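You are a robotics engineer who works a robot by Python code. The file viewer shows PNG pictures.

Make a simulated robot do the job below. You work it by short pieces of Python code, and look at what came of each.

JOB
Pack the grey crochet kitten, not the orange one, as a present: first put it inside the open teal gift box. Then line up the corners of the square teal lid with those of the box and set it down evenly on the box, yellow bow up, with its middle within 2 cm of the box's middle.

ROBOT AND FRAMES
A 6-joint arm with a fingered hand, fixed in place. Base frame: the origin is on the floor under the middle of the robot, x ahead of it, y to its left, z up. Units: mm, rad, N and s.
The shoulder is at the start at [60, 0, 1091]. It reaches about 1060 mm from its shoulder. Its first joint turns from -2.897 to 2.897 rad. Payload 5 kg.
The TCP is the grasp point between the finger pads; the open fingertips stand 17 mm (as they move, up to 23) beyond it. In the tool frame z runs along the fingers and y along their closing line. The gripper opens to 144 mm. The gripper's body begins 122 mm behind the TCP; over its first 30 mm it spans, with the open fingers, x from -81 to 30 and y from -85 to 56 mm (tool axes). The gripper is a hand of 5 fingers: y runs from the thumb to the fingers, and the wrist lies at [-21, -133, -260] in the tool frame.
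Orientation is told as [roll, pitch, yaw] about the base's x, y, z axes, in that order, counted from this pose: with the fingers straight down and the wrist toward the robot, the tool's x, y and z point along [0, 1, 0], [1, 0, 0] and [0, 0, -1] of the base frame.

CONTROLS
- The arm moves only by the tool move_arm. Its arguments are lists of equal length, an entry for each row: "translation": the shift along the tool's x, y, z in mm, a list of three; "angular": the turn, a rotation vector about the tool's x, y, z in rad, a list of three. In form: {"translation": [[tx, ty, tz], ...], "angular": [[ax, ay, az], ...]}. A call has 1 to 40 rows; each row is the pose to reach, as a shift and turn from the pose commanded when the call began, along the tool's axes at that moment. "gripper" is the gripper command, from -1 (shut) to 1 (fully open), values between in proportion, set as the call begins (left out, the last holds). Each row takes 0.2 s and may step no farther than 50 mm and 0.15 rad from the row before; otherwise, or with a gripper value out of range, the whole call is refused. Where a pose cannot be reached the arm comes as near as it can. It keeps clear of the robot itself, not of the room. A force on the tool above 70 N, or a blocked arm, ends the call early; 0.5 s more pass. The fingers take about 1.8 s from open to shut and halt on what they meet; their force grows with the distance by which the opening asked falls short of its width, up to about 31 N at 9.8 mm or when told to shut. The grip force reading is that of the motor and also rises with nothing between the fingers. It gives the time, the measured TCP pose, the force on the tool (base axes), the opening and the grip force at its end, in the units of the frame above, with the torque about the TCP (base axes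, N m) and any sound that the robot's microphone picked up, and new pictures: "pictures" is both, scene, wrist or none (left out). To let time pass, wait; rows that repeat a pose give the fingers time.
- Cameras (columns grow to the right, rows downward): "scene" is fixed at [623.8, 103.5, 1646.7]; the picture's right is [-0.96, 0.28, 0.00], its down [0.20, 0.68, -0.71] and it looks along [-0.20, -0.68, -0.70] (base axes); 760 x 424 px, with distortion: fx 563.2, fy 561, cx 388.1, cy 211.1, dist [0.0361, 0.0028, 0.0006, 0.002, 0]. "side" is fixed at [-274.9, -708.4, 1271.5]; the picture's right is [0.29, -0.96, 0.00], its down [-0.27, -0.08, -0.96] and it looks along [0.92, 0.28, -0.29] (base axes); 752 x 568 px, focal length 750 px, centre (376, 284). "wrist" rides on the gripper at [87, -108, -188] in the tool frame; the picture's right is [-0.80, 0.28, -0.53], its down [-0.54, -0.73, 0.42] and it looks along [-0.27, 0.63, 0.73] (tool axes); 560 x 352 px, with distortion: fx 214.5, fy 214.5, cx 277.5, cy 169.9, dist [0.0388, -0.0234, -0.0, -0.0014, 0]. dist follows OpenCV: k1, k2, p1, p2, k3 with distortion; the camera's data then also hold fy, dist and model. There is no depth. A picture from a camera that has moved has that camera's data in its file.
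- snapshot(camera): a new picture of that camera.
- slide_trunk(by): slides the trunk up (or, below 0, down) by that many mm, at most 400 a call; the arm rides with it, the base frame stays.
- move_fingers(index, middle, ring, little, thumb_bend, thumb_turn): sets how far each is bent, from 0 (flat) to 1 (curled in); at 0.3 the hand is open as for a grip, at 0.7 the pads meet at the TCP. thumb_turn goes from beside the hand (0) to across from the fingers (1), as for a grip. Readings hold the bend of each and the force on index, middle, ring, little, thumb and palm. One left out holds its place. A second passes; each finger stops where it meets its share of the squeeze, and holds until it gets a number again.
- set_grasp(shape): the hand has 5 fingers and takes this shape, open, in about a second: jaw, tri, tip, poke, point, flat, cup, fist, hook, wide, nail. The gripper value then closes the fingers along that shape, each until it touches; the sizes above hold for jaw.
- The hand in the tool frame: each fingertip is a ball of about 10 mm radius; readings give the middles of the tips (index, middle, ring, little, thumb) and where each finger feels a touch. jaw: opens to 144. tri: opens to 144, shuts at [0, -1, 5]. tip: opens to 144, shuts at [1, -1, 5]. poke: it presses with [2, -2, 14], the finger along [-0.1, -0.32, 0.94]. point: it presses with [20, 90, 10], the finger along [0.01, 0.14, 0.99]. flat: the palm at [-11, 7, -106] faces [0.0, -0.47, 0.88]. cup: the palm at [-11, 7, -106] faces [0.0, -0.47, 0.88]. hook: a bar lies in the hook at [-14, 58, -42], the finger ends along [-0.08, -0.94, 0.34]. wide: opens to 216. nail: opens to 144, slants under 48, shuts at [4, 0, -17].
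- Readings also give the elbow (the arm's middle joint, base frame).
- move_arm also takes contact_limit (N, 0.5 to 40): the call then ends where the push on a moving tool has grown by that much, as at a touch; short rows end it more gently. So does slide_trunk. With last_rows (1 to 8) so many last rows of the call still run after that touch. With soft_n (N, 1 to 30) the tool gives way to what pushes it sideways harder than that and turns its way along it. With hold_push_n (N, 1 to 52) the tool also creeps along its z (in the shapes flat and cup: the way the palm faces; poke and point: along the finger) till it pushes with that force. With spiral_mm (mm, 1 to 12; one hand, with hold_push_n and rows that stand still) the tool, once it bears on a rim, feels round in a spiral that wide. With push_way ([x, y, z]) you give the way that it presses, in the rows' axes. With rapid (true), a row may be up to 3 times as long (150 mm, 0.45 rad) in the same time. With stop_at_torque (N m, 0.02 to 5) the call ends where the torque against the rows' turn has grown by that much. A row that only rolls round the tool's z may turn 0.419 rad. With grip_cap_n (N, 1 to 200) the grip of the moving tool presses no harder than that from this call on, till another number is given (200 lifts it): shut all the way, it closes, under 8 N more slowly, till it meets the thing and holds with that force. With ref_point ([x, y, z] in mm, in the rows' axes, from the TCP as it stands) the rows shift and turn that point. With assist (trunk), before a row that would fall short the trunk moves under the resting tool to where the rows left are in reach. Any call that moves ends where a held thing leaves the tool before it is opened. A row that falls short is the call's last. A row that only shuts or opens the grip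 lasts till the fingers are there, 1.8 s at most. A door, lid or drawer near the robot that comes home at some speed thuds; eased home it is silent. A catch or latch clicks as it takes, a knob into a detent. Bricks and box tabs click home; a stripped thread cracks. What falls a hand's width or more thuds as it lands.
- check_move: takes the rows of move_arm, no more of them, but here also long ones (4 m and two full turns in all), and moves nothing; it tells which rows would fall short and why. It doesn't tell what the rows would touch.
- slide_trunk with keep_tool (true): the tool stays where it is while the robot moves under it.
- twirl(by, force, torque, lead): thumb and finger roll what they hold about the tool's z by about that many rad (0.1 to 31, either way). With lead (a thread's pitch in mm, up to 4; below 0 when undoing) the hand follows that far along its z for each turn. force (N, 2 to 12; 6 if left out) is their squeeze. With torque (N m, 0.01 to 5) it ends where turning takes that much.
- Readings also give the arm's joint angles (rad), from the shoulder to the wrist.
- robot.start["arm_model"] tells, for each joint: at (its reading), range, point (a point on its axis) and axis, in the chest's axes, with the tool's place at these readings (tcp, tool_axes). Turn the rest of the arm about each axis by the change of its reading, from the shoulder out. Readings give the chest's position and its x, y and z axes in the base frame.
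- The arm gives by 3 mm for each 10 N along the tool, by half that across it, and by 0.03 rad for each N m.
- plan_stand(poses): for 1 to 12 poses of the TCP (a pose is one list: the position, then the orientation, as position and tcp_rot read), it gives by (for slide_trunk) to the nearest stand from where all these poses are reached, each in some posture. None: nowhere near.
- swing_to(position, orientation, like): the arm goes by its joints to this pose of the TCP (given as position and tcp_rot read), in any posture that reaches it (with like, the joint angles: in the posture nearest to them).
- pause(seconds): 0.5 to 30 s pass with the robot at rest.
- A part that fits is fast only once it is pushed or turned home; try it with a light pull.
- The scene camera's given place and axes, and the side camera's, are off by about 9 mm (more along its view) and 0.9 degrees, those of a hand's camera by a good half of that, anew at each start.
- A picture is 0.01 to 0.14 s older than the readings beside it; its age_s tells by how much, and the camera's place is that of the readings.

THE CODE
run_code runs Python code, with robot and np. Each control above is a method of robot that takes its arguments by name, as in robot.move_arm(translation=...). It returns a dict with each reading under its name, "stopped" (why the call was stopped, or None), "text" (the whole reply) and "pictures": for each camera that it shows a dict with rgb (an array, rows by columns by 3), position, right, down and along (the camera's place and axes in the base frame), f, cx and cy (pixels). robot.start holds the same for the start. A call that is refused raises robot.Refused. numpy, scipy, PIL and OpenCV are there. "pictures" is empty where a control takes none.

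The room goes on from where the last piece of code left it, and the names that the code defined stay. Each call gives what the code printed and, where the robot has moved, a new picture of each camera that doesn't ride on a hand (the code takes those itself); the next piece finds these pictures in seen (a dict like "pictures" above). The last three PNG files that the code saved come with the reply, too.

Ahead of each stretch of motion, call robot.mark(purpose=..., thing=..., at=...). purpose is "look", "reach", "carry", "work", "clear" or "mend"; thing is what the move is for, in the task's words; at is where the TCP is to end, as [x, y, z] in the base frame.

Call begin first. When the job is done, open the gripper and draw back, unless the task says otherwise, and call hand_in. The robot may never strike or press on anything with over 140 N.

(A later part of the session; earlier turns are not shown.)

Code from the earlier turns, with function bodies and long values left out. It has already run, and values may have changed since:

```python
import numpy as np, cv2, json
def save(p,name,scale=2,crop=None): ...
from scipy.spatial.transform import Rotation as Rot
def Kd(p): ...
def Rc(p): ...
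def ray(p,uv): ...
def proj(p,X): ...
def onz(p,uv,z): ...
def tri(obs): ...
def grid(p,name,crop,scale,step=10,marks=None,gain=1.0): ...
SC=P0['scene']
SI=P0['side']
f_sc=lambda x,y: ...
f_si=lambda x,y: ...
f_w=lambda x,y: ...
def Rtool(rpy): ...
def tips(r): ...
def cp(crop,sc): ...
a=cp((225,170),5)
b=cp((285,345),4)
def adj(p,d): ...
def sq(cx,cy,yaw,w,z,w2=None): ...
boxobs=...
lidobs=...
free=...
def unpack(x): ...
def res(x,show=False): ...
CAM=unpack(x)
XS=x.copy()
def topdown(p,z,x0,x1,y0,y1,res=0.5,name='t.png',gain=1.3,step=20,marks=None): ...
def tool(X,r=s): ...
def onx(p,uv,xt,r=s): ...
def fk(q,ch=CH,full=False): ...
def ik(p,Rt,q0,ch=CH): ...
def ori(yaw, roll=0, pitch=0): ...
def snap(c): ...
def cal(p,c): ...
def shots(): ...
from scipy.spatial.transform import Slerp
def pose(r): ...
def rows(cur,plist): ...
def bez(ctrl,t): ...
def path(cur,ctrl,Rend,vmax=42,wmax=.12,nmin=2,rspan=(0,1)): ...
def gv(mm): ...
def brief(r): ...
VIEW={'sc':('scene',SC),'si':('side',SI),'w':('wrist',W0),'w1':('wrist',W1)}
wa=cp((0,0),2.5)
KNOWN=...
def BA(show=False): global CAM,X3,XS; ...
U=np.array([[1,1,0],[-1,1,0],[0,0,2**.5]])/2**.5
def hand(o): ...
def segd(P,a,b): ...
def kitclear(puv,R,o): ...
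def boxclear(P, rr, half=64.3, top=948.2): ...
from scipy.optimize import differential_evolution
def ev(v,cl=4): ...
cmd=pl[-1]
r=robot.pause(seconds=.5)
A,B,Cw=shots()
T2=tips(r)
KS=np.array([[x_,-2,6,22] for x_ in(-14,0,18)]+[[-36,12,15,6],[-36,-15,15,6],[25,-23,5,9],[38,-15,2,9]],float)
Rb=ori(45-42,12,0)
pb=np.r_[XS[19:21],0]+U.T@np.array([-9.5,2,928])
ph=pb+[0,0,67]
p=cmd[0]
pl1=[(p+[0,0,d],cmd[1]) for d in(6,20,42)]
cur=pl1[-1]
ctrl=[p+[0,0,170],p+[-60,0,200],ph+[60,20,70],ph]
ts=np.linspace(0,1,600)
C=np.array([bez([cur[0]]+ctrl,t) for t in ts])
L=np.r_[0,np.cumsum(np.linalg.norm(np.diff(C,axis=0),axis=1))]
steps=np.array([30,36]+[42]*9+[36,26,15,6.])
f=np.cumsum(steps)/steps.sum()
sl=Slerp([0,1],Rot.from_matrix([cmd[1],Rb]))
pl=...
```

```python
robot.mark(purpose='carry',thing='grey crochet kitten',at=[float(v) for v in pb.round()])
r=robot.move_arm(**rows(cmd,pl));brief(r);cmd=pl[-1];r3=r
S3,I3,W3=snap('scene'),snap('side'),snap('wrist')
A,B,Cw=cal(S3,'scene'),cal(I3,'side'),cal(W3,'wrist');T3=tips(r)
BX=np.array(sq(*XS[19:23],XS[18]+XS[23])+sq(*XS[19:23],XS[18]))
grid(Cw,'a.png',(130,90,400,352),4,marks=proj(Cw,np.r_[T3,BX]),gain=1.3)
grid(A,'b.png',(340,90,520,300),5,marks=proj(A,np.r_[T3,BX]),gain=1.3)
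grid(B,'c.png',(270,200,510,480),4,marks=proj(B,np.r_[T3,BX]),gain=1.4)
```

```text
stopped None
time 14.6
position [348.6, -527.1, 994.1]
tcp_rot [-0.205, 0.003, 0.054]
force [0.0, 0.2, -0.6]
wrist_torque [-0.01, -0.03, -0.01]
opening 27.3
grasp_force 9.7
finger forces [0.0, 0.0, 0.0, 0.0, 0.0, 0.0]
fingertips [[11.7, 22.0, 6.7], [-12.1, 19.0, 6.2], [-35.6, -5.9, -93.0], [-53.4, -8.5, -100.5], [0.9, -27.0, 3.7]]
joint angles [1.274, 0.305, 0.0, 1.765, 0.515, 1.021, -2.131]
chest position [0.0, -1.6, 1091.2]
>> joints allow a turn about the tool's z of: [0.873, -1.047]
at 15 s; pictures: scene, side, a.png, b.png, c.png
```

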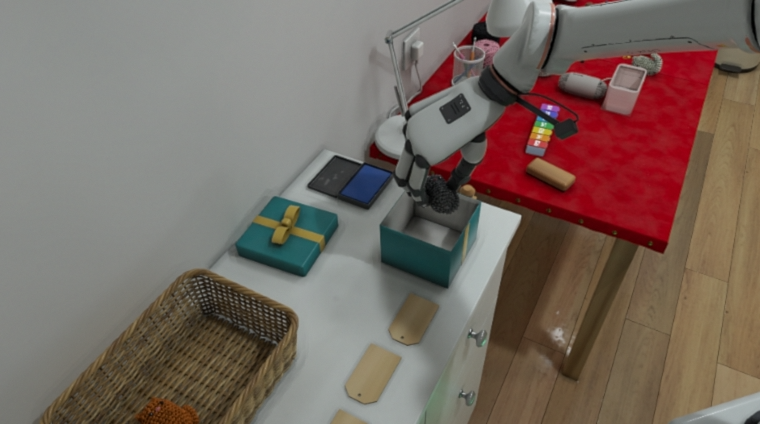

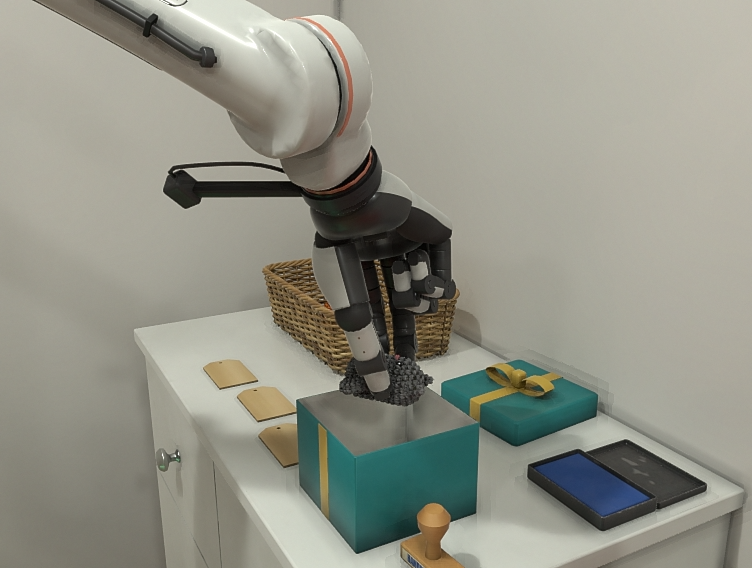

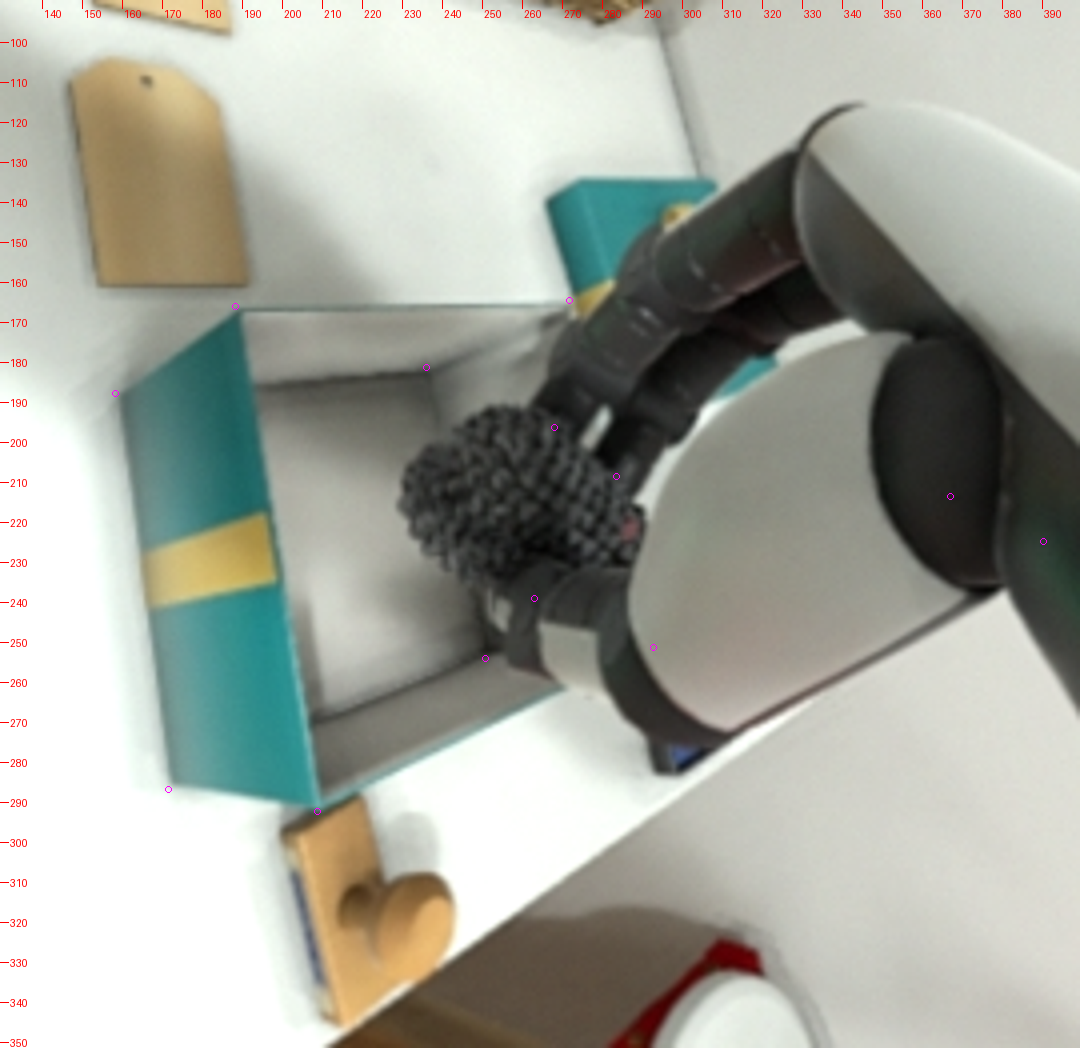

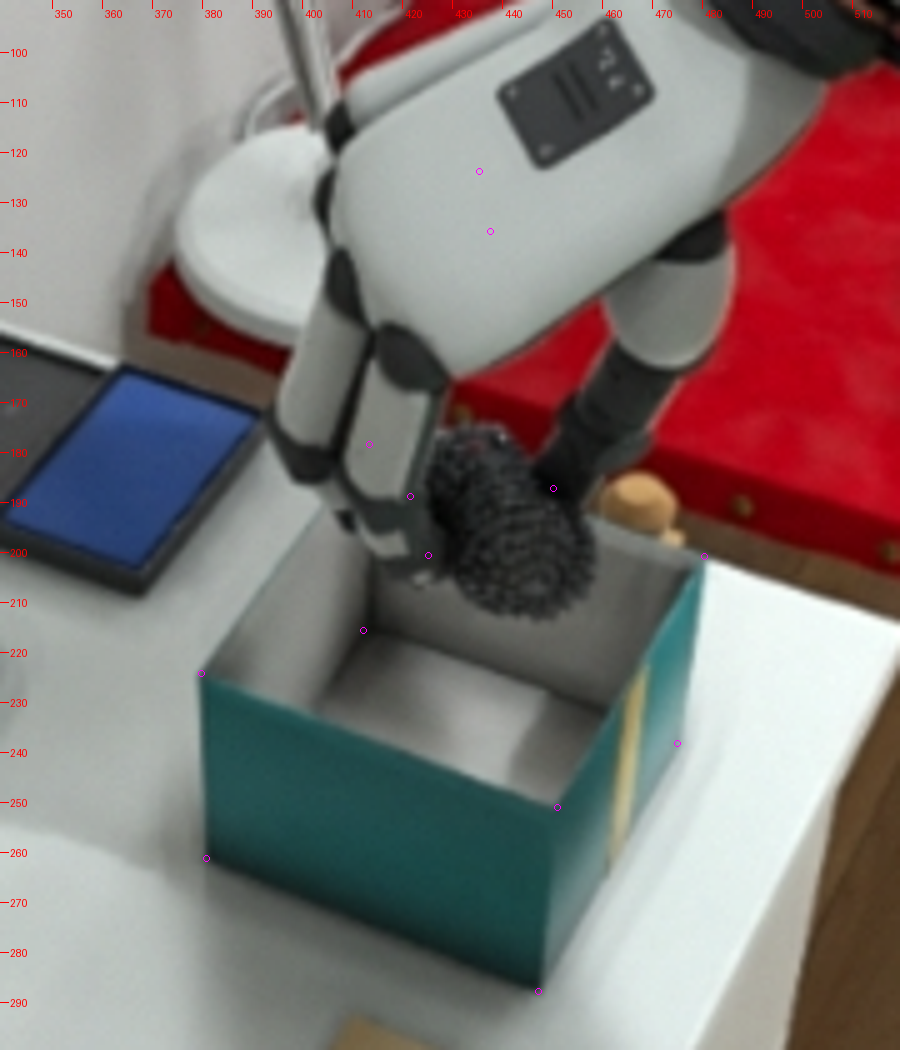

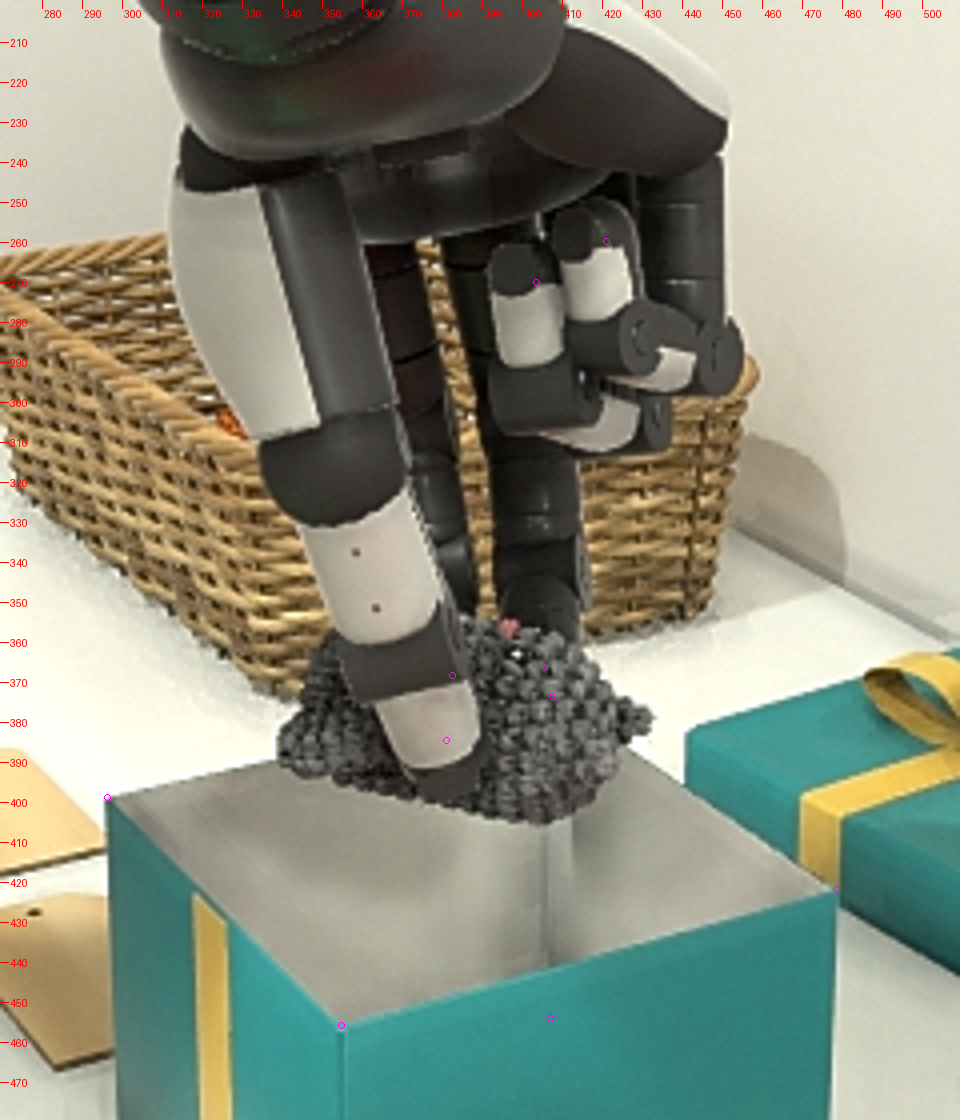

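```python
w3=cp((130,90),4);s3=cp((340,90),5);i3=cp((270,200),4)
VIEW['w3']=('wrist',W3)
boxobs+=[('w3',1,1,w3(240,310)),('w3',0,1,w3(320,806)),('w3',1,0,w3(121,398)),('w3',0,0,w3(171,785))]
lidobs+=[('w3',1,1,w3(580,180)),('w3',1,0,w3(546,203)),('w3',2,1,w3(717,181))]
free[0].append(('w3',w3(146,81)))
KNOWN+=[('si',T3[4],i3(440,752),2.5)]
BA()
cs,ci,cw3=CAM['sc'],CAM['si'],CAM['w3']
for n,o in [('idx PIP',[(cs,s3(385,510)),(cw3,w3(655,275))]),('idx DIP',[(cs,s3(405,555)),(cw3,w3(580,365))]),
 ('mid PIP',[(cs,s3(310,450)),(ci,i3(535,470))]),('mid DIP',[(cs,s3(355,505)),(ci,i3(542,570))]),
 ('th IP',[(cs,s3(600,435)),(ci,i3(403,655))]),('th MCP',[(cs,s3(650,345)),(ci,i3(335,465))])]:
    X,e=tri(o);print(n,tool(X,r3).round(0),e)
print(hand(28)[[5,11,17,23,29,35,41,47]])
print('ring PIP',onx(ci,i3(630,420),-42,r3),'ear',tool(tri([(ci,i3(650,718)),(cs,s3(470,428))])[0],r3))
bc=np.r_[XS[19:21],0]
for z in(928,922,916,910):
  for o in (28,46,52):
    H=hand(o);P=(H[:,:3]@Rb.T+np.r_[pb[:2],z]-bc)@U.T;cl=boxclear(P,H[:,3],XS[22]/2,XS[18]+XS[23]);print(z,o,cl.min().round(1),H[cl.argmin()].round())
```

```text
('tip', array([ 201., -480., 1175.])) si [ 0.8 -1.7]
('tip', array([ 199., -431., 1169.])) sc [1.9 1.6]
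('tip', array([ 201., -457., 1168.])) sc [1.5 1.8]
('tip', array([  35., -442., 1171.])) w [ 0.9 -2.6]
('tip', array([ 769., -332.,  986.])) sc [1.5 2. ]
('tip', array([ 322., -528.,  990.])) si [ 1.4 -2.9]
[[ 4.411  9.7   15.12   0.008 -0.003 -0.016]
 [-3.352  1.375  1.964 -0.001 -0.001 -0.007]
 [ 3.437 -4.104 -9.15   0.005 -0.007  0.006]]
[ 851.49   355.91  -521.598    0.788  128.402   96.715  593.274 -624.507    0.885  135.483   28.843] [45.135 50.684]
[0.993 0.711 0.658 0.003 0.464 0.493 1.292 0.949 0.005 0.75  0.729]
idx PIP [ 21.  47. -44.] [array([-0.3, -0.6]), array([-1. , -0.2])]
idx DIP [18. 35. -9.] [array([-0.2, -0.3]), array([-0.5, -0.1])]
mid PIP [-12.  57. -33.] [array([0.8, 1.1]), array([ 1.8, -1.4])]
mid DIP [-8. 43. -9.] [array([-0.9, -1.1]), array([-1.9,  1.4])]
th IP [  2. -39. -22.] [array([0.1, 0.1]), array([ 0.3, -0.2])]
th MCP [  5. -47. -69.] [array([0.2, 0.2]), array([ 0.5, -0.3])]
[[  15.42    45.346  -12.741   11.5  ]
 [  16.42    60.062  -42.901   13.   ]
 [  14.      44.    -107.      15.   ]
 [ -13.42    49.148   -7.062   11.5  ]
 [ -15.84    69.284  -36.123   13.   ]
 [ -14.      50.    -110.      15.   ]
 [   1.58   -47.605  -24.58    13.   ]
 [   3.     -56.     -73.      15.   ]]
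ring PIP [-42.     29.897 -48.607] ear [-39.883 -12.761  10.971]
928 28 6.5 [ 20.  60. -43.  12.]
928 46 4.3 [-17.  56.  -9.  11.]
928 52 2.8 [-17.  59.  -9.  11.]
922 28 1.2 [ 20.  60. -43.  12.]
922 46 1.6 [ 20.  62. -44.  12.]
922 52 1.8 [ 20.  62. -44.  12.]
916 28 -3.3 [ 20.  60. -43.  12.]
916 46 -3.4 [ 20.  62. -44.  12.]
916 52 -3.3 [ 20.  62. -44.  12.]
910 28 -5.1 [ 20.  60. -43.  12.]
910 46 -6.2 [ 20.  62. -44.  12.]
910 52 -6.5 [ 20.  62. -44.  12.]
at 15 s; pictures: none, as the robot has not moved
```

```python
def hand(o):
    def L(os,ps): return np.array([np.interp(o,os,[p[j] for p in ps]) for j in range(3)])
    F=[22,62,143];Tk=[34,65,143];h=10+o/2
    ch=[[((13,h,5),10),(L(F,[(16,37,-10),(15,55,-14),(14,78,-17)]),11.5),(L(F,[(18,49,-44),(16,63,-45),(15,70,-50)]),13),((14,44,-107),15)],
        [((-13,h,5),10),(L(F,[(-11,44,-8),(-13,63,-10),(-12,96,-17)]),11.5),(L(F,[(-13,59,-35),(-15,76,-42),(-13,92,-56)]),13),((-14,50,-110),15)],
        [((0,-max(h,27),4),10.5),(L(Tk,[(2,-40,-22),(2,-56,-25),(3,-76,-26)]),13),(L(Tk,[(4,-48,-69),(3,-56,-73),(3,-56,-73)]),15),((8,-56,-105),21),((8,-60,-140),22)],
        [((-36,-6,-90),10),((-38,2,-60),11.5),((-42,34,-49),13),((-42,45,-110),14)],
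        [((-53,-9,-98),10),((-58,-2,-68),11.5),((-67,25,-58),13),((-70,30,-111),14)]]
    S=[]
    for c_ in ch:
        for (a_,ra),(b_,rb) in zip(c_[:-1],c_[1:]):
            for f in np.linspace(0,1,6): S.append(np.r_[np.array(a_)*(1-f)+np.array(b_)*f,(ra*(1-f)+rb*f)-(1.5 if 0<f<1 else 0)])
    for c_ in ch[:3]:
        for a_,ra in c_[1:3]:
            for dx in(-4,4): S.append(np.r_[np.array(a_)+[dx,0,0],ra-.5])
    return np.array(S)
Hs=np.r_[hand(49),hand(22)]
def ev2(v):
    R=ori(v[3],v[4],v[5]);al=np.r_[Hs,KS];P=al[:,:3]@R.T+v[:3]
    c_=min(boxclear(P+[0,0,d],al[:,3]).min() for d in(0,8,16,30));return (P[len(Hs):,2]-KS[:,3]).min(),c_
for bnd in [((-42.1,-42),(11.9,12),(-.1,0)),((-48,-38),(5,20),(-12,8))]:
    f=lambda v:(lambda l,c_:l+20*max(0,3.5-c_))(*ev2(v))
    o=differential_evolution(f,[(-30,30),(-30,30),(880,980),*bnd],seed=1,maxiter=150,tol=1e-5,polish=False)
    print(o.x.round(1),np.round(ev2(o.x),1))
```

```text
[-12.8   3.8 919.2 -42.1  11.9  -0.1] [887.6   3.5]
[ -7.7  -2.2 904.9 -41.1   8.7 -10.7] [874.    3.5]
at 15 s; pictures: none, as the robot has not moved
```

```python
Rb2=ori(45-41.1,8.7,-10.7);pb2=bc+U.T@np.array([-7.7,-2.2,907]);print(pb2)
pl=path(cmd,[pb2+[0,0,60],pb2+[0,0,40],pb2],Rb2,vmax=14,rspan=(0,.55))
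for q,Q in pl:
    al=np.r_[hand(24),KS];P=(al[:,:3]@Q.T+q-bc)@U.T;print(q.round(),boxclear(P,al[:,3]).min().round(1))
robot.mark(purpose='carry',thing='grey crochet kitten',at=[float(v) for v in pb2.round()])
r=robot.move_arm(**rows(cmd,pl),contact_limit=2.5);brief(r);cmd=pl[-1] if not r['stopped'] else pose(r)
A,B,Cw=shots();T4=tips(r)
BX=np.array(sq(*XS[19:23],XS[18]+XS[23])+sq(*XS[19:23],XS[18]))
grid(Cw,'a.png',(110,60,400,352),3.5,marks=proj(Cw,np.r_[T4,BX]),gain=1.3)
grid(A,'b.png',(350,130,520,300),6,marks=proj(A,np.r_[BX]),gain=1.3)
grid(B,'c.png',(270,290,510,560),4,marks=proj(B,np.r_[BX]),gain=1.4)
```

```text
[ 352.021 -528.599  907.   ]
[ 348. -527.  992.] 32.1
[ 350. -527.  982.] 25.1
[ 351. -528.  970.] 16.1
[ 351. -528.  957.] 13.6
[ 352. -528.  945.] 12.0
[ 352. -529.  932.] 9.5
[ 352. -529.  920.] 9.5
[ 352. -529.  910.] 8.0
[ 352. -529.  907.] 5.6
stopped None
time 18.6
position [353.2, -528.0, 905.6]
tcp_rot [-0.152, -0.184, 0.097]
force [-0.6, 0.4, -0.1]
wrist_torque [0.01, 0.02, 0.01]
opening 27.3
grasp_force 9.8
finger forces [0.0, 0.1, 0.0, 0.1, 0.0, 0.0]
fingertips [[11.7, 22.0, 6.7], [-12.1, 19.0, 6.2], [-35.6, -5.9, -93.0], [-53.4, -8.5, -100.5], [0.9, -27.0, 3.7]]
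joint angles [1.36, 0.504, 0.0, 1.794, 0.81, 1.091, -2.531]
chest position [-0.1, -1.8, 1091.2]
>> joints allow a turn about the tool's z of: [1.047, -0.698]
at 19 s; pictures: scene, side, a.png, b.png, c.png
```

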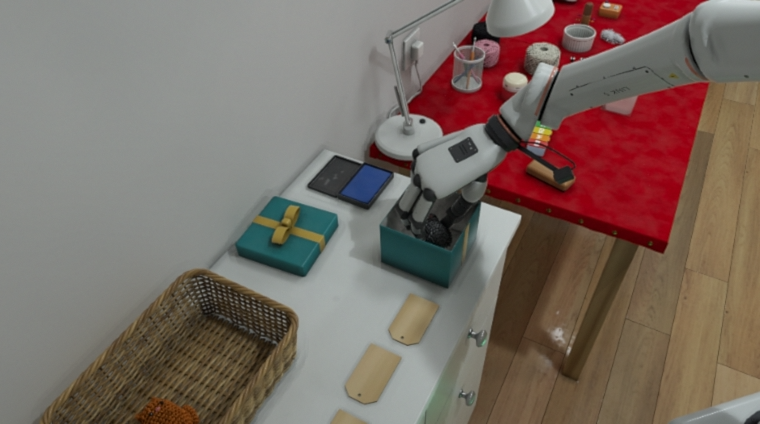

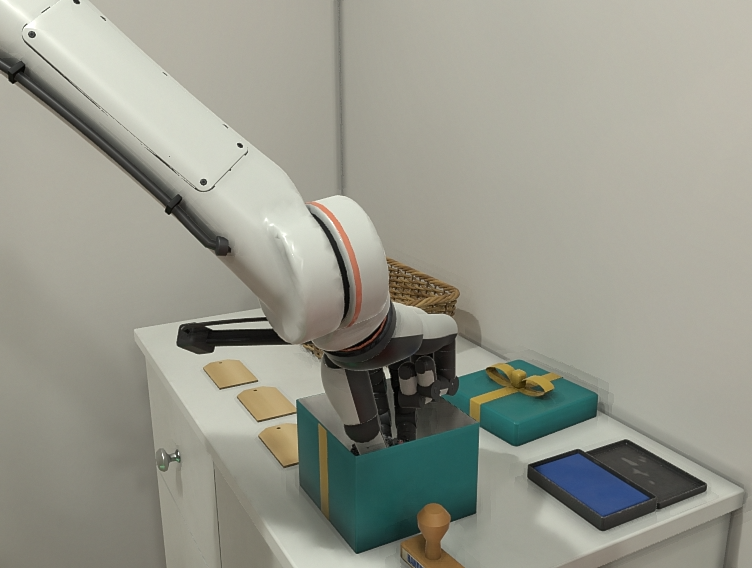

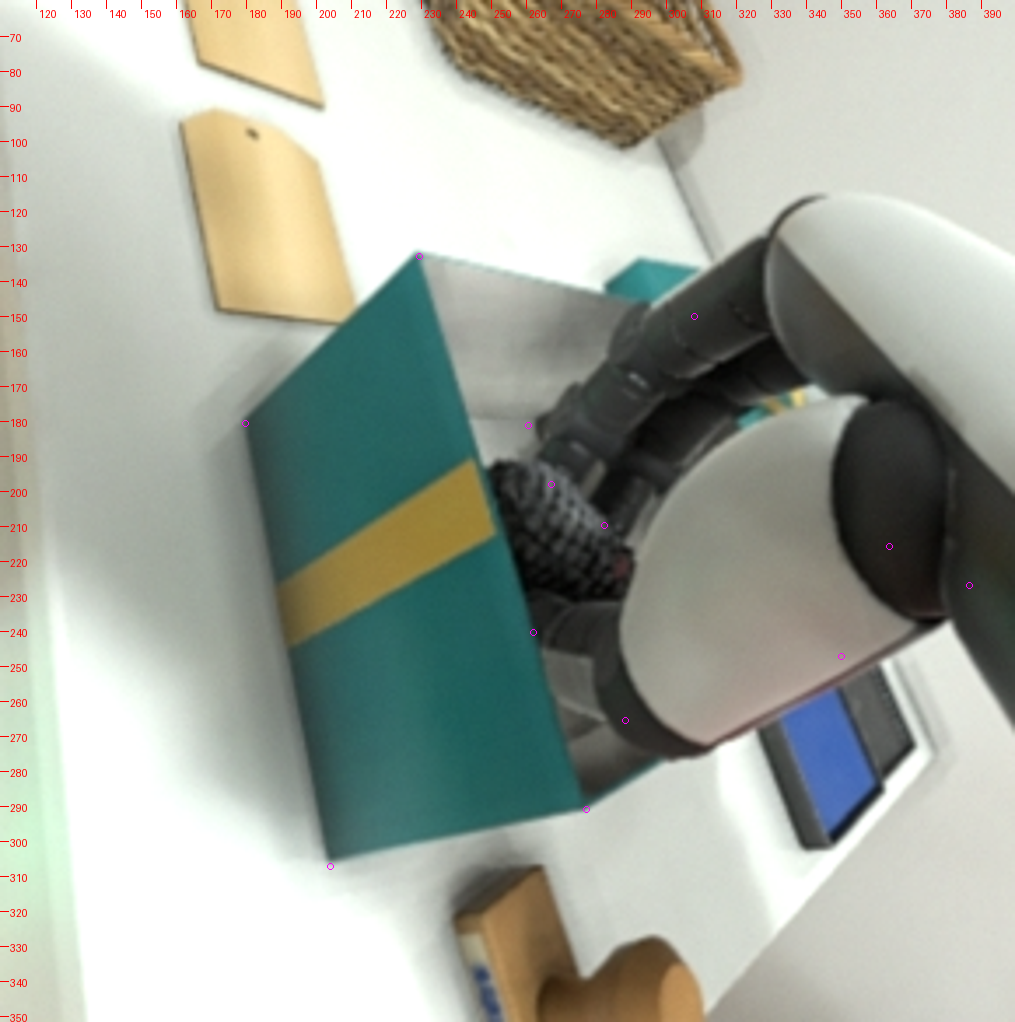

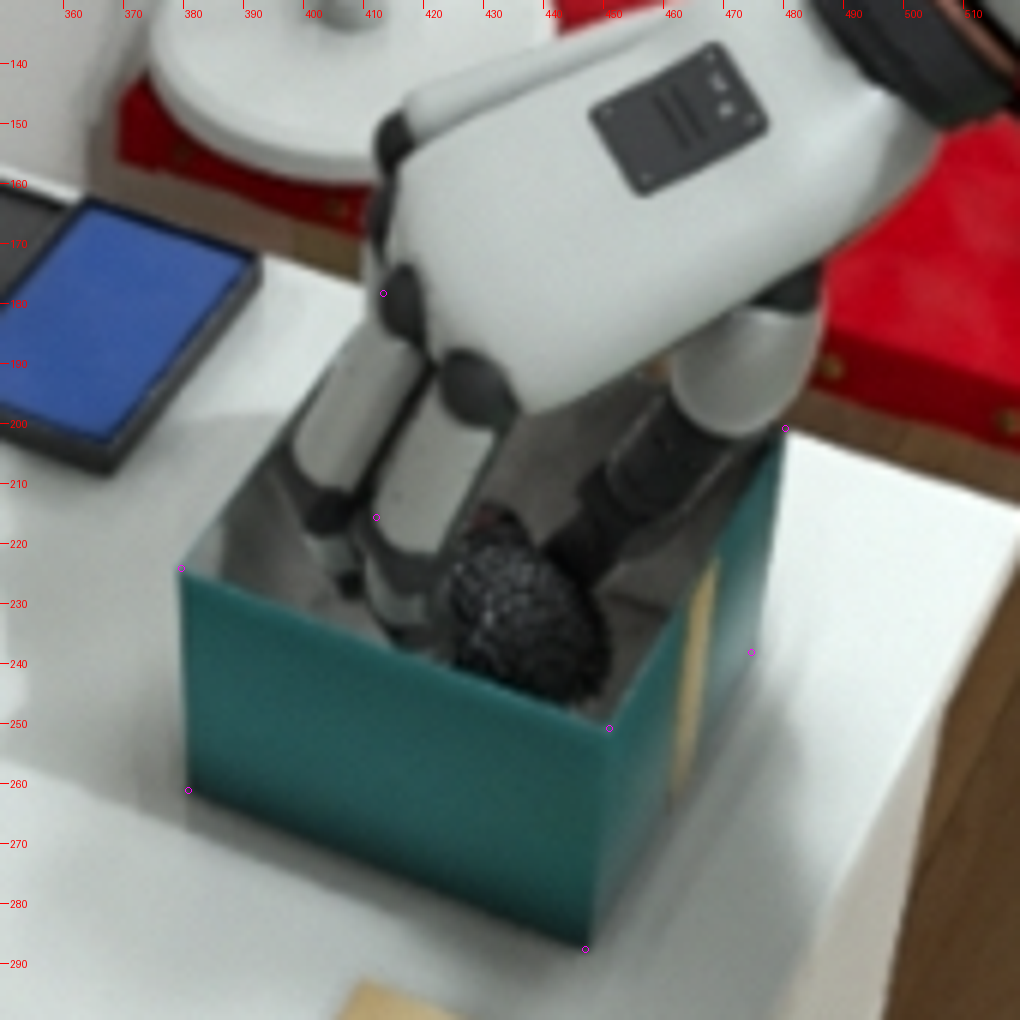

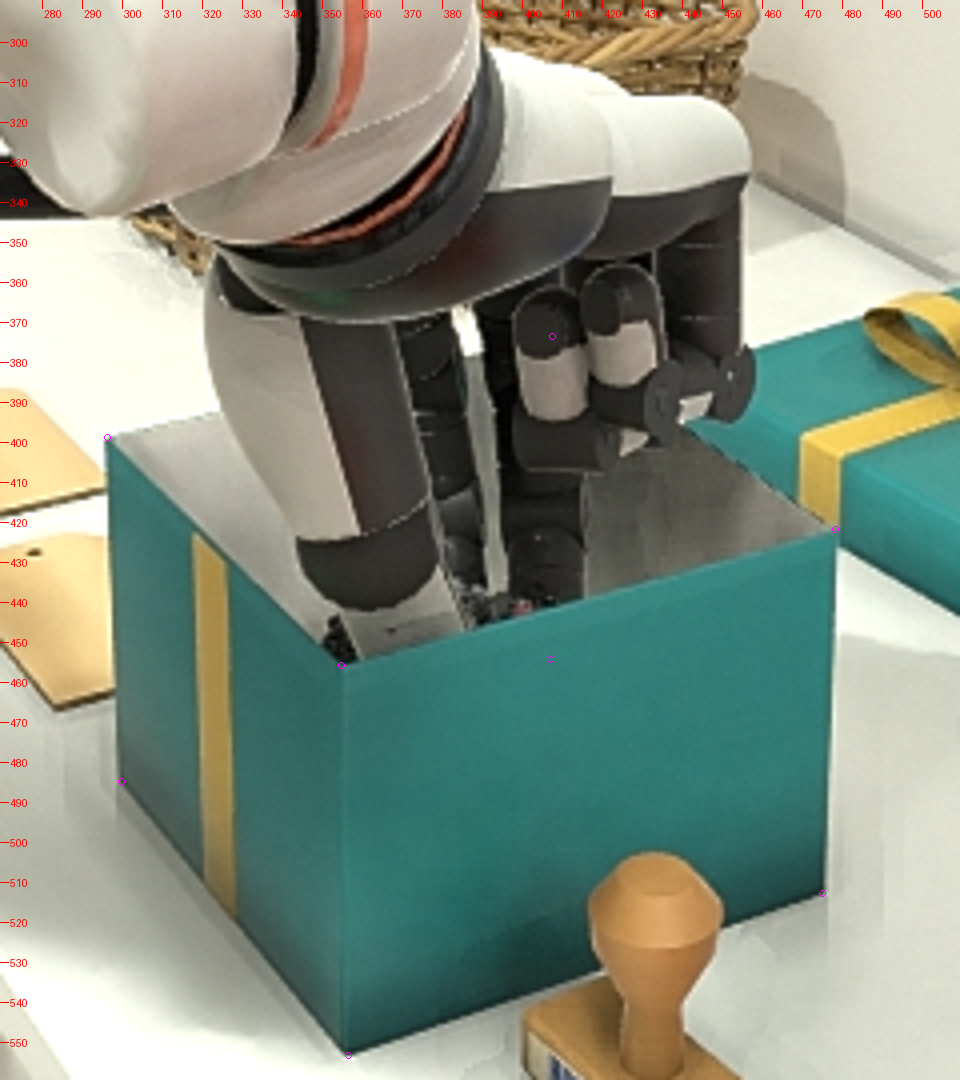

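```python
W4=snap('wrist');w4=cp((110,60),3.5)
robot.mark(purpose='clear',thing='grey crochet kitten',at=[float(v) for v in pb2.round()])
r=robot.move_arm(translation=[[0,0,0]]*2,angular=[[0,0,0]]*2,gripper=gv(50));brief(r)
A,B,Cw=shots();T4=tips(r)
grid(Cw,'a.png',(160,110,400,320),4,marks=proj(Cw,np.r_[T4,BX]),gain=1.5)
grid(A,'b.png',(350,130,520,300),6,marks=proj(A,np.r_[BX]),gain=1.5)
```

```text
stopped None
time 19.9
position [352.6, -527.7, 906.4]
tcp_rot [-0.152, -0.184, 0.097]
force [1.1, -1.1, -0.3]
wrist_torque [0.02, 0.01, -0.01]
opening 50.6
grasp_force 0.1
finger forces [0.0, 0.1, 0.0, 0.0, 0.0, 0.1]
fingertips [[12.3, 35.5, 5.8], [-11.8, 34.6, 5.7], [-35.4, -9.6, -78.7], [-51.5, -11.8, -88.0], [0.2, -36.7, 4.8]]
joint angles [1.36, 0.503, 0.0, 1.796, 0.81, 1.091, -2.532]
chest position [-0.1, -1.7, 1091.2]
>> mean force: [0.0, -0.18, -0.49]
>> joints allow a turn about the tool's z of: [1.047, -0.698]
at 20 s; pictures: scene, side, a.png, b.png
```

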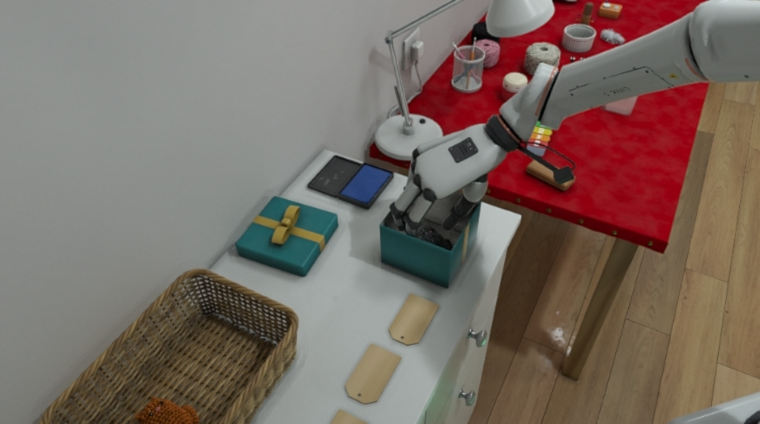

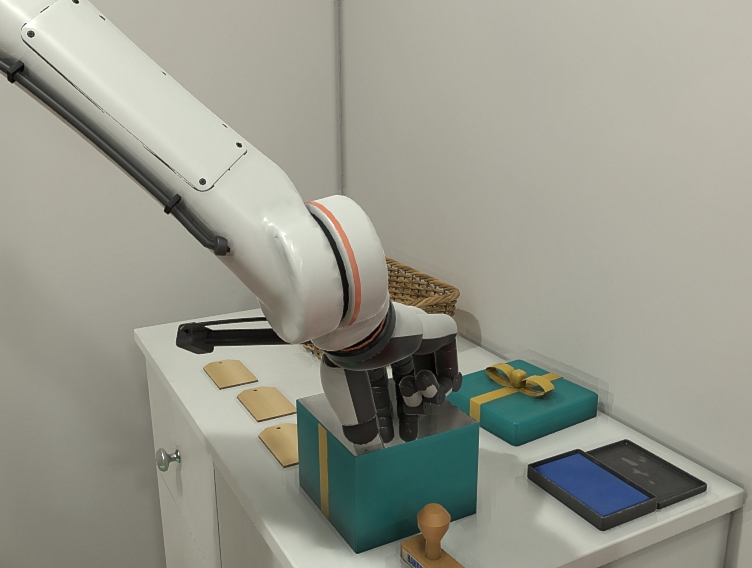

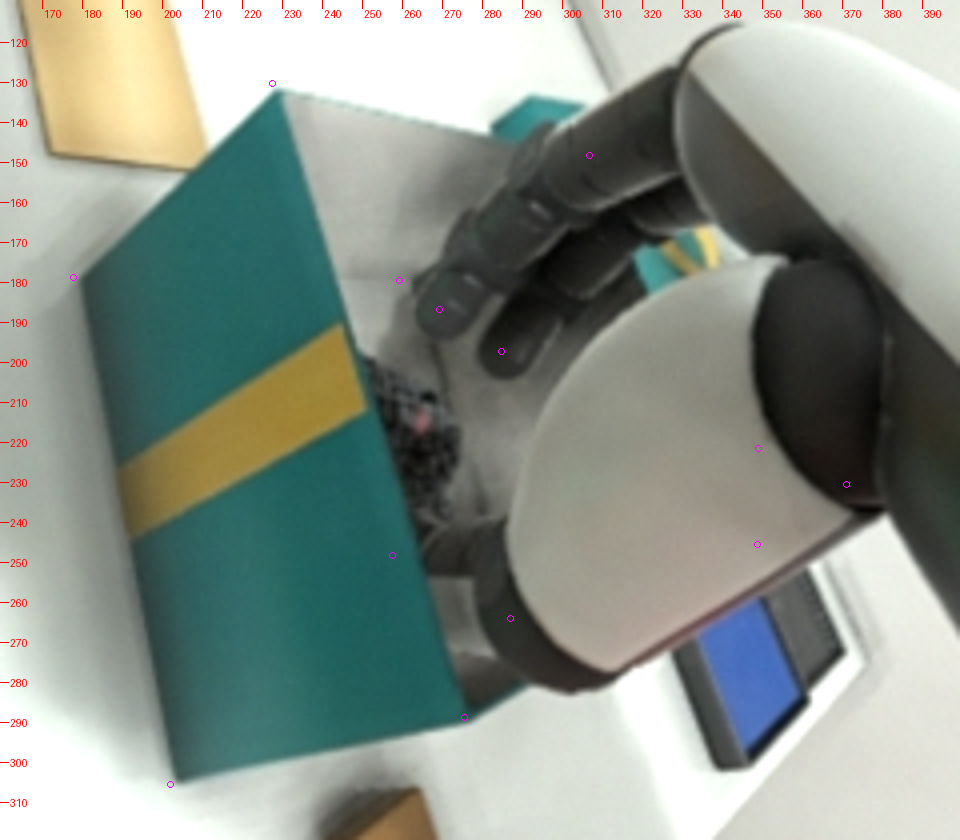

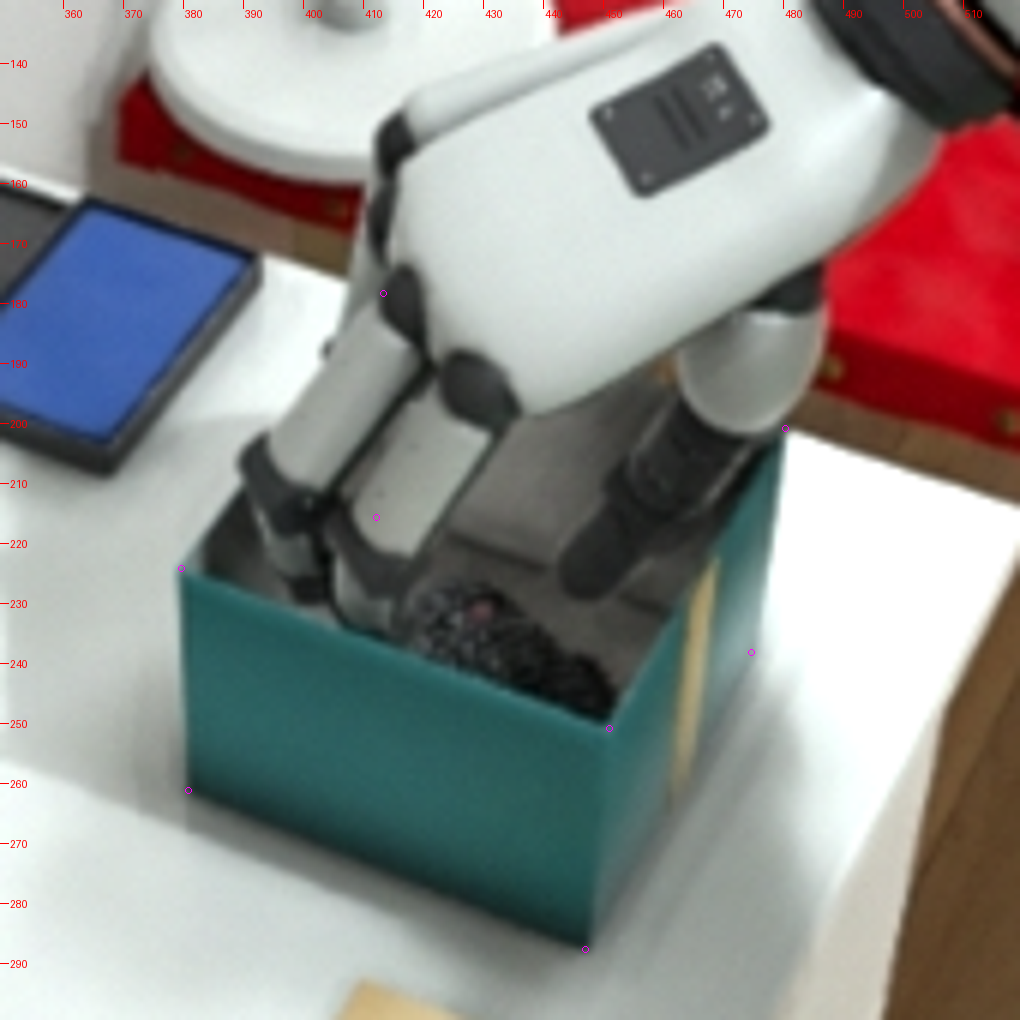

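```python
cs,ci=CAM['sc'],CAM['si']
def vline(obs):
    A_=[];b_=[]
    for p,uv in obs:
        o,d=ray(p,uv);n=np.array([-d[1],d[0]]);n/=np.linalg.norm(n);A_.append(n);b_.append(n@o[:2])
    return np.linalg.lstsq(np.array(A_),np.array(b_),rcond=None)[0]
wc_=vline([(ci,(341,130)),(ci,(343,240)),(CAM['w1'],wa(930,282)),(CAM['w1'],wa(1390,87)),(CAM['w'],f_w(655,75)),(CAM['w'],f_w(695,8))]);print('wall corner',wc_,U@np.r_[wc_,0])
for uv in [f_sc(676,88),f_sc(540,222),f_sc(330,445)]: print('back edge',(U@onz(cs,uv,851.5)).round())
print('knot top',tri([(cs,a(308,252)),(ci,b(935,106))]))
lc=np.r_[XS[24:26],XS[18]+XS[28]];ly=XS[26];print(lc)
def knotbox(w1,w2,h0,h1): return np.array(sq(lc[0],lc[1],ly,w1,lc[2]+h1,w2)+sq(lc[0],lc[1],ly,w1,lc[2]+h0,w2))
KB=knotbox(14,14,0,24)
grid(SI,'a.png',(475,350,565,410),12,marks=proj(ci,KB),gain=1.3)
grid(SC,'b.png',(255,195,315,255),14,marks=proj(cs,KB),gain=1.4)
```

```text
wall corner [1122.949 -212.484] [ 643.797 -944.294    0.   ]
back edge [-278. -945.  852.]
back edge [-115. -950.  852.]
back edge [  99. -948.  852.]
knot top (array([ 592.342, -624.332,  903.147]), [array([-0.1, -0.1]), array([-0.1,  0.1])])
[ 593.274 -624.507  880.333]
at 20 s; pictures: a.png, b.png
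```

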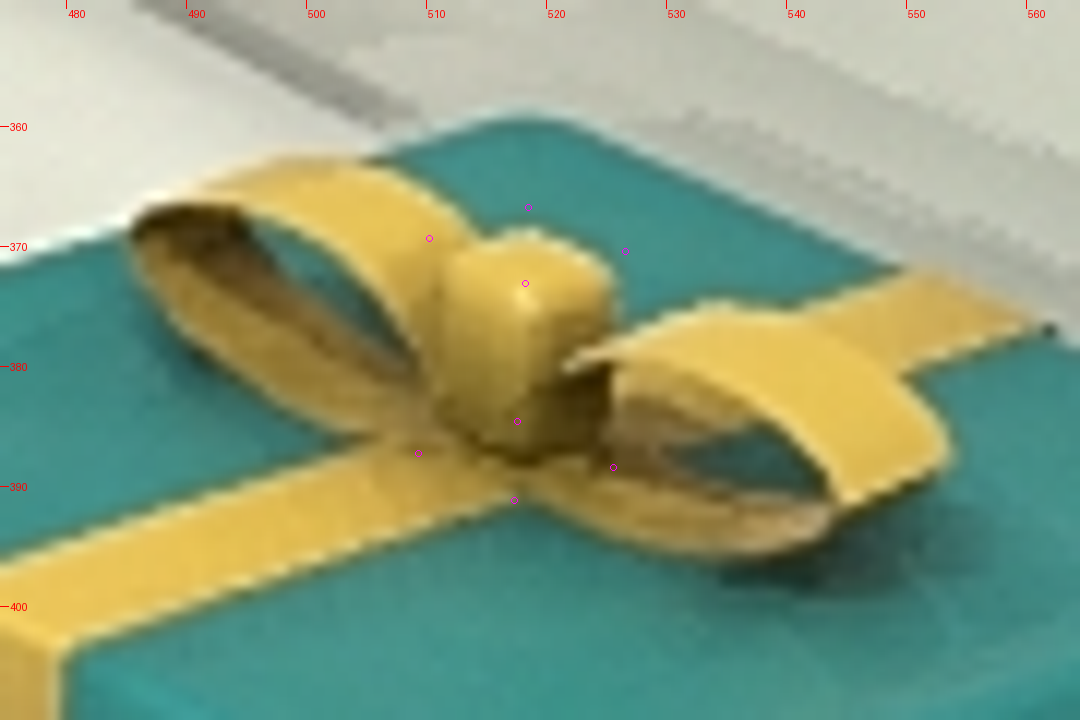

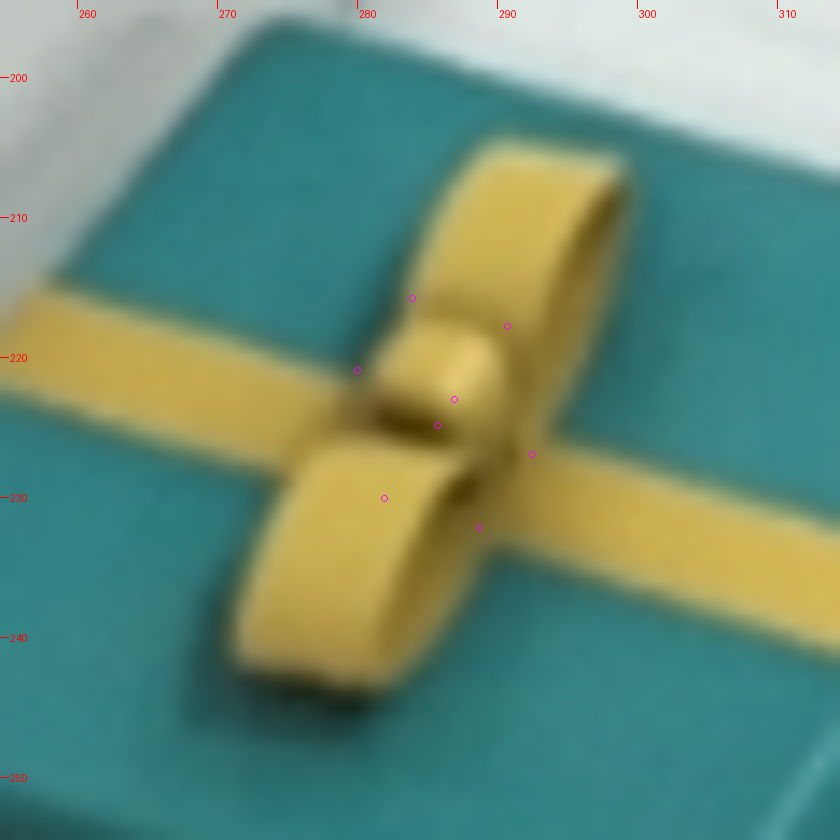

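```python
Rl=ori(50.7-90,0,-3.5);pk=np.array([592.8,-624.4,898.5]);ph=pk+[0,0,45]
def arc(cur,pre,ctrl,Rend,steps,r0=.0,r1=1.):
    st=pre[-1][0] if pre else cur[0]
    ts=np.linspace(0,1,600);C=np.array([bez([st]+ctrl,t) for t in ts]);L=np.r_[0,np.cumsum(np.linalg.norm(np.diff(C,axis=0),axis=1))]
    steps=np.array(steps,float);f=np.cumsum(steps)/steps.sum();print('len',L[-1],steps.sum())
    sl=Slerp([0,1],Rot.from_matrix([cur[1],Rend]))
    return pre+[(np.array([np.interp(a_*L[-1],L,C[:,j]) for j in range(3)]),sl(float(np.clip((a_-r0)/(r1-r0),0,1))).as_matrix()) for a_ in f]
p=cmd[0];pre=[(p+[0,0,d],cmd[1]) for d in(6,21,44)]
pl=arc(cmd,pre,[p+[0,0,140],p+[60,-10,150],ph+[-40,30,90],ph],Rl,[28,32,36,38,38,38,38,36,30,20,8],.1,.93)
q=r['joint angles']
for P_,Q in pl+[(pk,Rl)]:
    H=hand(44 if P_[0]<450 else 36);W=H[:,:3]@Q.T+P_;q,e=ik(P_,Q,q)
    print(P_.round(),'box',boxclear((W-bc)@U.T,H[:,3]).min().round(1),'wall',((W@U.T)[:,1]-H[:,3]+950).min().round(),q.round(2))
print(robot.check_move(**rows(cmd,pl+[(pk,Rl)]))['text'])
for z in(1000,965):
    print(ik(np.r_[bc[:2],z],ori(-45,0,-3.5),q))
```

```text
len 343.9590669149218 342.0
[ 352. -529.  913.] box 5.2 wall 262.0 [ 1.36  0.5   0.    1.78  0.8   1.1  -2.52]
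[ 352. -529.  928.] box 5.3 wall 262.0 [ 1.36  0.48  0.    1.78  0.77  1.12 -2.49]
[ 352. -529.  951.] box 12.4 wall 262.0 [ 1.36  0.44  0.    1.77  0.74  1.15 -2.45]
[ 354. -529.  979.] box 27.7 wall 260.0 [ 1.36  0.4   0.    1.74  0.69  1.18 -2.4 ]
[ 367. -532. 1008.] box 53.9 wall 251.0 [ 1.33  0.36  0.    1.72  0.68  1.15 -2.25]
[ 394. -540. 1029.] box 70.1 wall 222.0 [ 1.27  0.35  0.    1.68  0.67  1.06 -2.05]
[ 430. -551. 1035.] box 68.8 wall 185.0 [ 1.2   0.38  0.    1.62  0.65  0.96 -1.83]
[ 466. -564. 1032.] box 67.6 wall 150.0 [ 1.13  0.43  0.    1.55  0.61  0.85 -1.6 ]
[ 500. -578. 1022.] box 73.9 wall 114.0 [ 1.07  0.5   0.    1.46  0.54  0.76 -1.37]
[ 532. -592. 1007.] box 87.9 wall 80.0 [ 1.02  0.58  0.    1.37  0.43  0.69 -1.11]
[ 560. -605.  987.] box 99.2 wall 50.0 [ 0.98  0.66  0.    1.27  0.3   0.65 -0.87]
[ 579. -616.  966.] box 110.6 wall 29.0 [ 0.95  0.74  0.    1.19  0.18  0.63 -0.66]
[ 589. -622.  950.] box 118.3 wall 17.0 [ 0.94  0.79  0.    1.14  0.16  0.62 -0.63]
[ 593. -624.  944.] box 121.4 wall 13.0 [ 0.93  0.81  0.    1.13  0.16  0.62 -0.63]
[ 593. -624.  898.] box 103.4 wall 13.0 [ 0.93  0.86  0.    1.16  0.23  0.53 -0.66]
every row is in reach
fingertips at the last pose, as now bent (base frame): [[628.0, -637.0, 894.0], [613.0, -656.0, 894.0], [559.0, -642.0, 976.0], [547.0, -652.0, 985.0], [565.0, -601.0, 892.0]]
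(array([ 1.184,  0.166,  0.   ,  1.958,  0.522,  0.5  , -1.04 ]), np.float64(2.288579678822237e-13))
(array([ 1.184,  0.214,  0.   ,  1.992,  0.669,  0.427, -1.159]), np.float64(2.8005389213464907e-13))
at 20 s; pictures: scene, side
```

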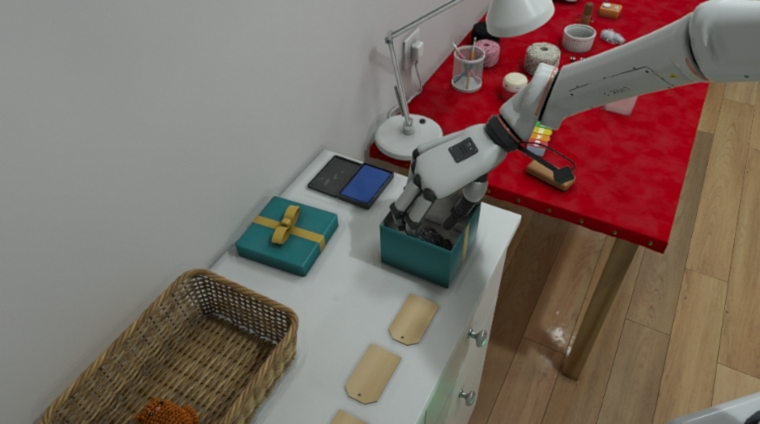

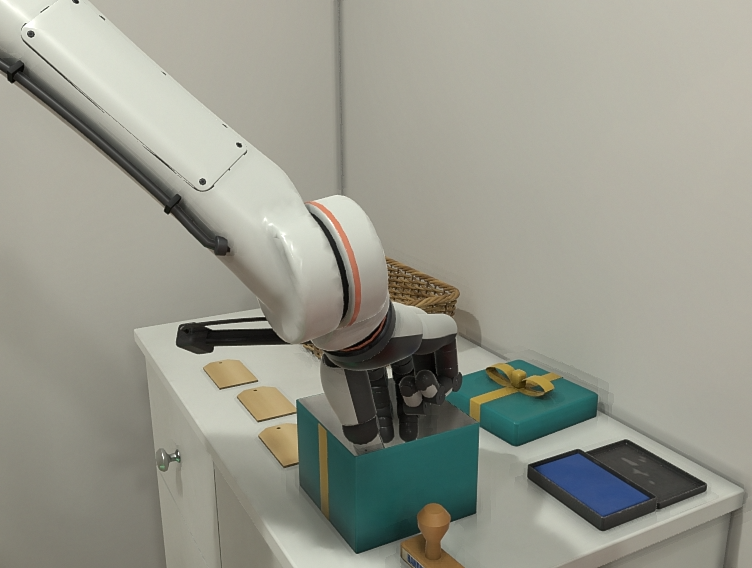

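```python
ph=pk+[-5,5,45]
pl=arc(cmd,pre,[p+[0,0,130],p+[60,-10,135],ph+[-40,30,80],ph],Rl,[28,32,36,38,38,38,38,34,26,16,6],.1,.93)
robot.mark(purpose='reach',thing='square teal lid (by its yellow bow)',at=[float(v) for v in pk.round()])
r=robot.move_arm(**rows(cmd,pl),gripper=gv(37));brief(r);cmd=pl[-1];r5=r
S5,I5,W5=snap('scene'),snap('side'),snap('wrist')
A,B,Cw=cal(S5,'scene'),cal(I5,'side'),cal(W5,'wrist');T5=tips(r)
LD=np.array(sq(*XS[24:28],XS[18]+XS[28])+sq(*XS[24:28],XS[18]))
grid(Cw,'a.png',(130,110,370,340),5,marks=proj(Cw,np.r_[T5,LD,KB[:4]]),gain=1.3)
grid(A,'b.png',(210,110,400,290),6,marks=proj(A,np.r_[T5,LD]),gain=1.3)
grid(B,'c.png',(420,220,630,460),5,marks=proj(B,np.r_[T5,LD]),gain=1.4)
```

```text
len 324.0459365279997 330.0
stopped None
time 23.3
position [589.2, -618.0, 943.0]
tcp_rot [-0.002, -0.064, -0.683]
force [1.1, 1.0, -0.1]
wrist_torque [0.01, 0.04, 0.0]
opening 38.1
grasp_force 0.1
finger forces [0.1, 0.1, 0.1, 0.0, 0.1, 0.1]
fingertips [[11.6, 29.2, 5.6], [-11.5, 29.6, 5.8], [-35.4, -9.6, -78.7], [-51.5, -11.8, -88.0], [-0.1, -30.0, 4.6]]
joint angles [0.934, 0.778, 0.0, 1.182, 0.185, 0.592, -0.642]
chest position [1.0, -2.9, 1090.3]
>> joints allow a turn about the tool's z of: [0.0, -0.698]
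at 23 s; pictures: scene, side, a.png, b.png, c.png
```

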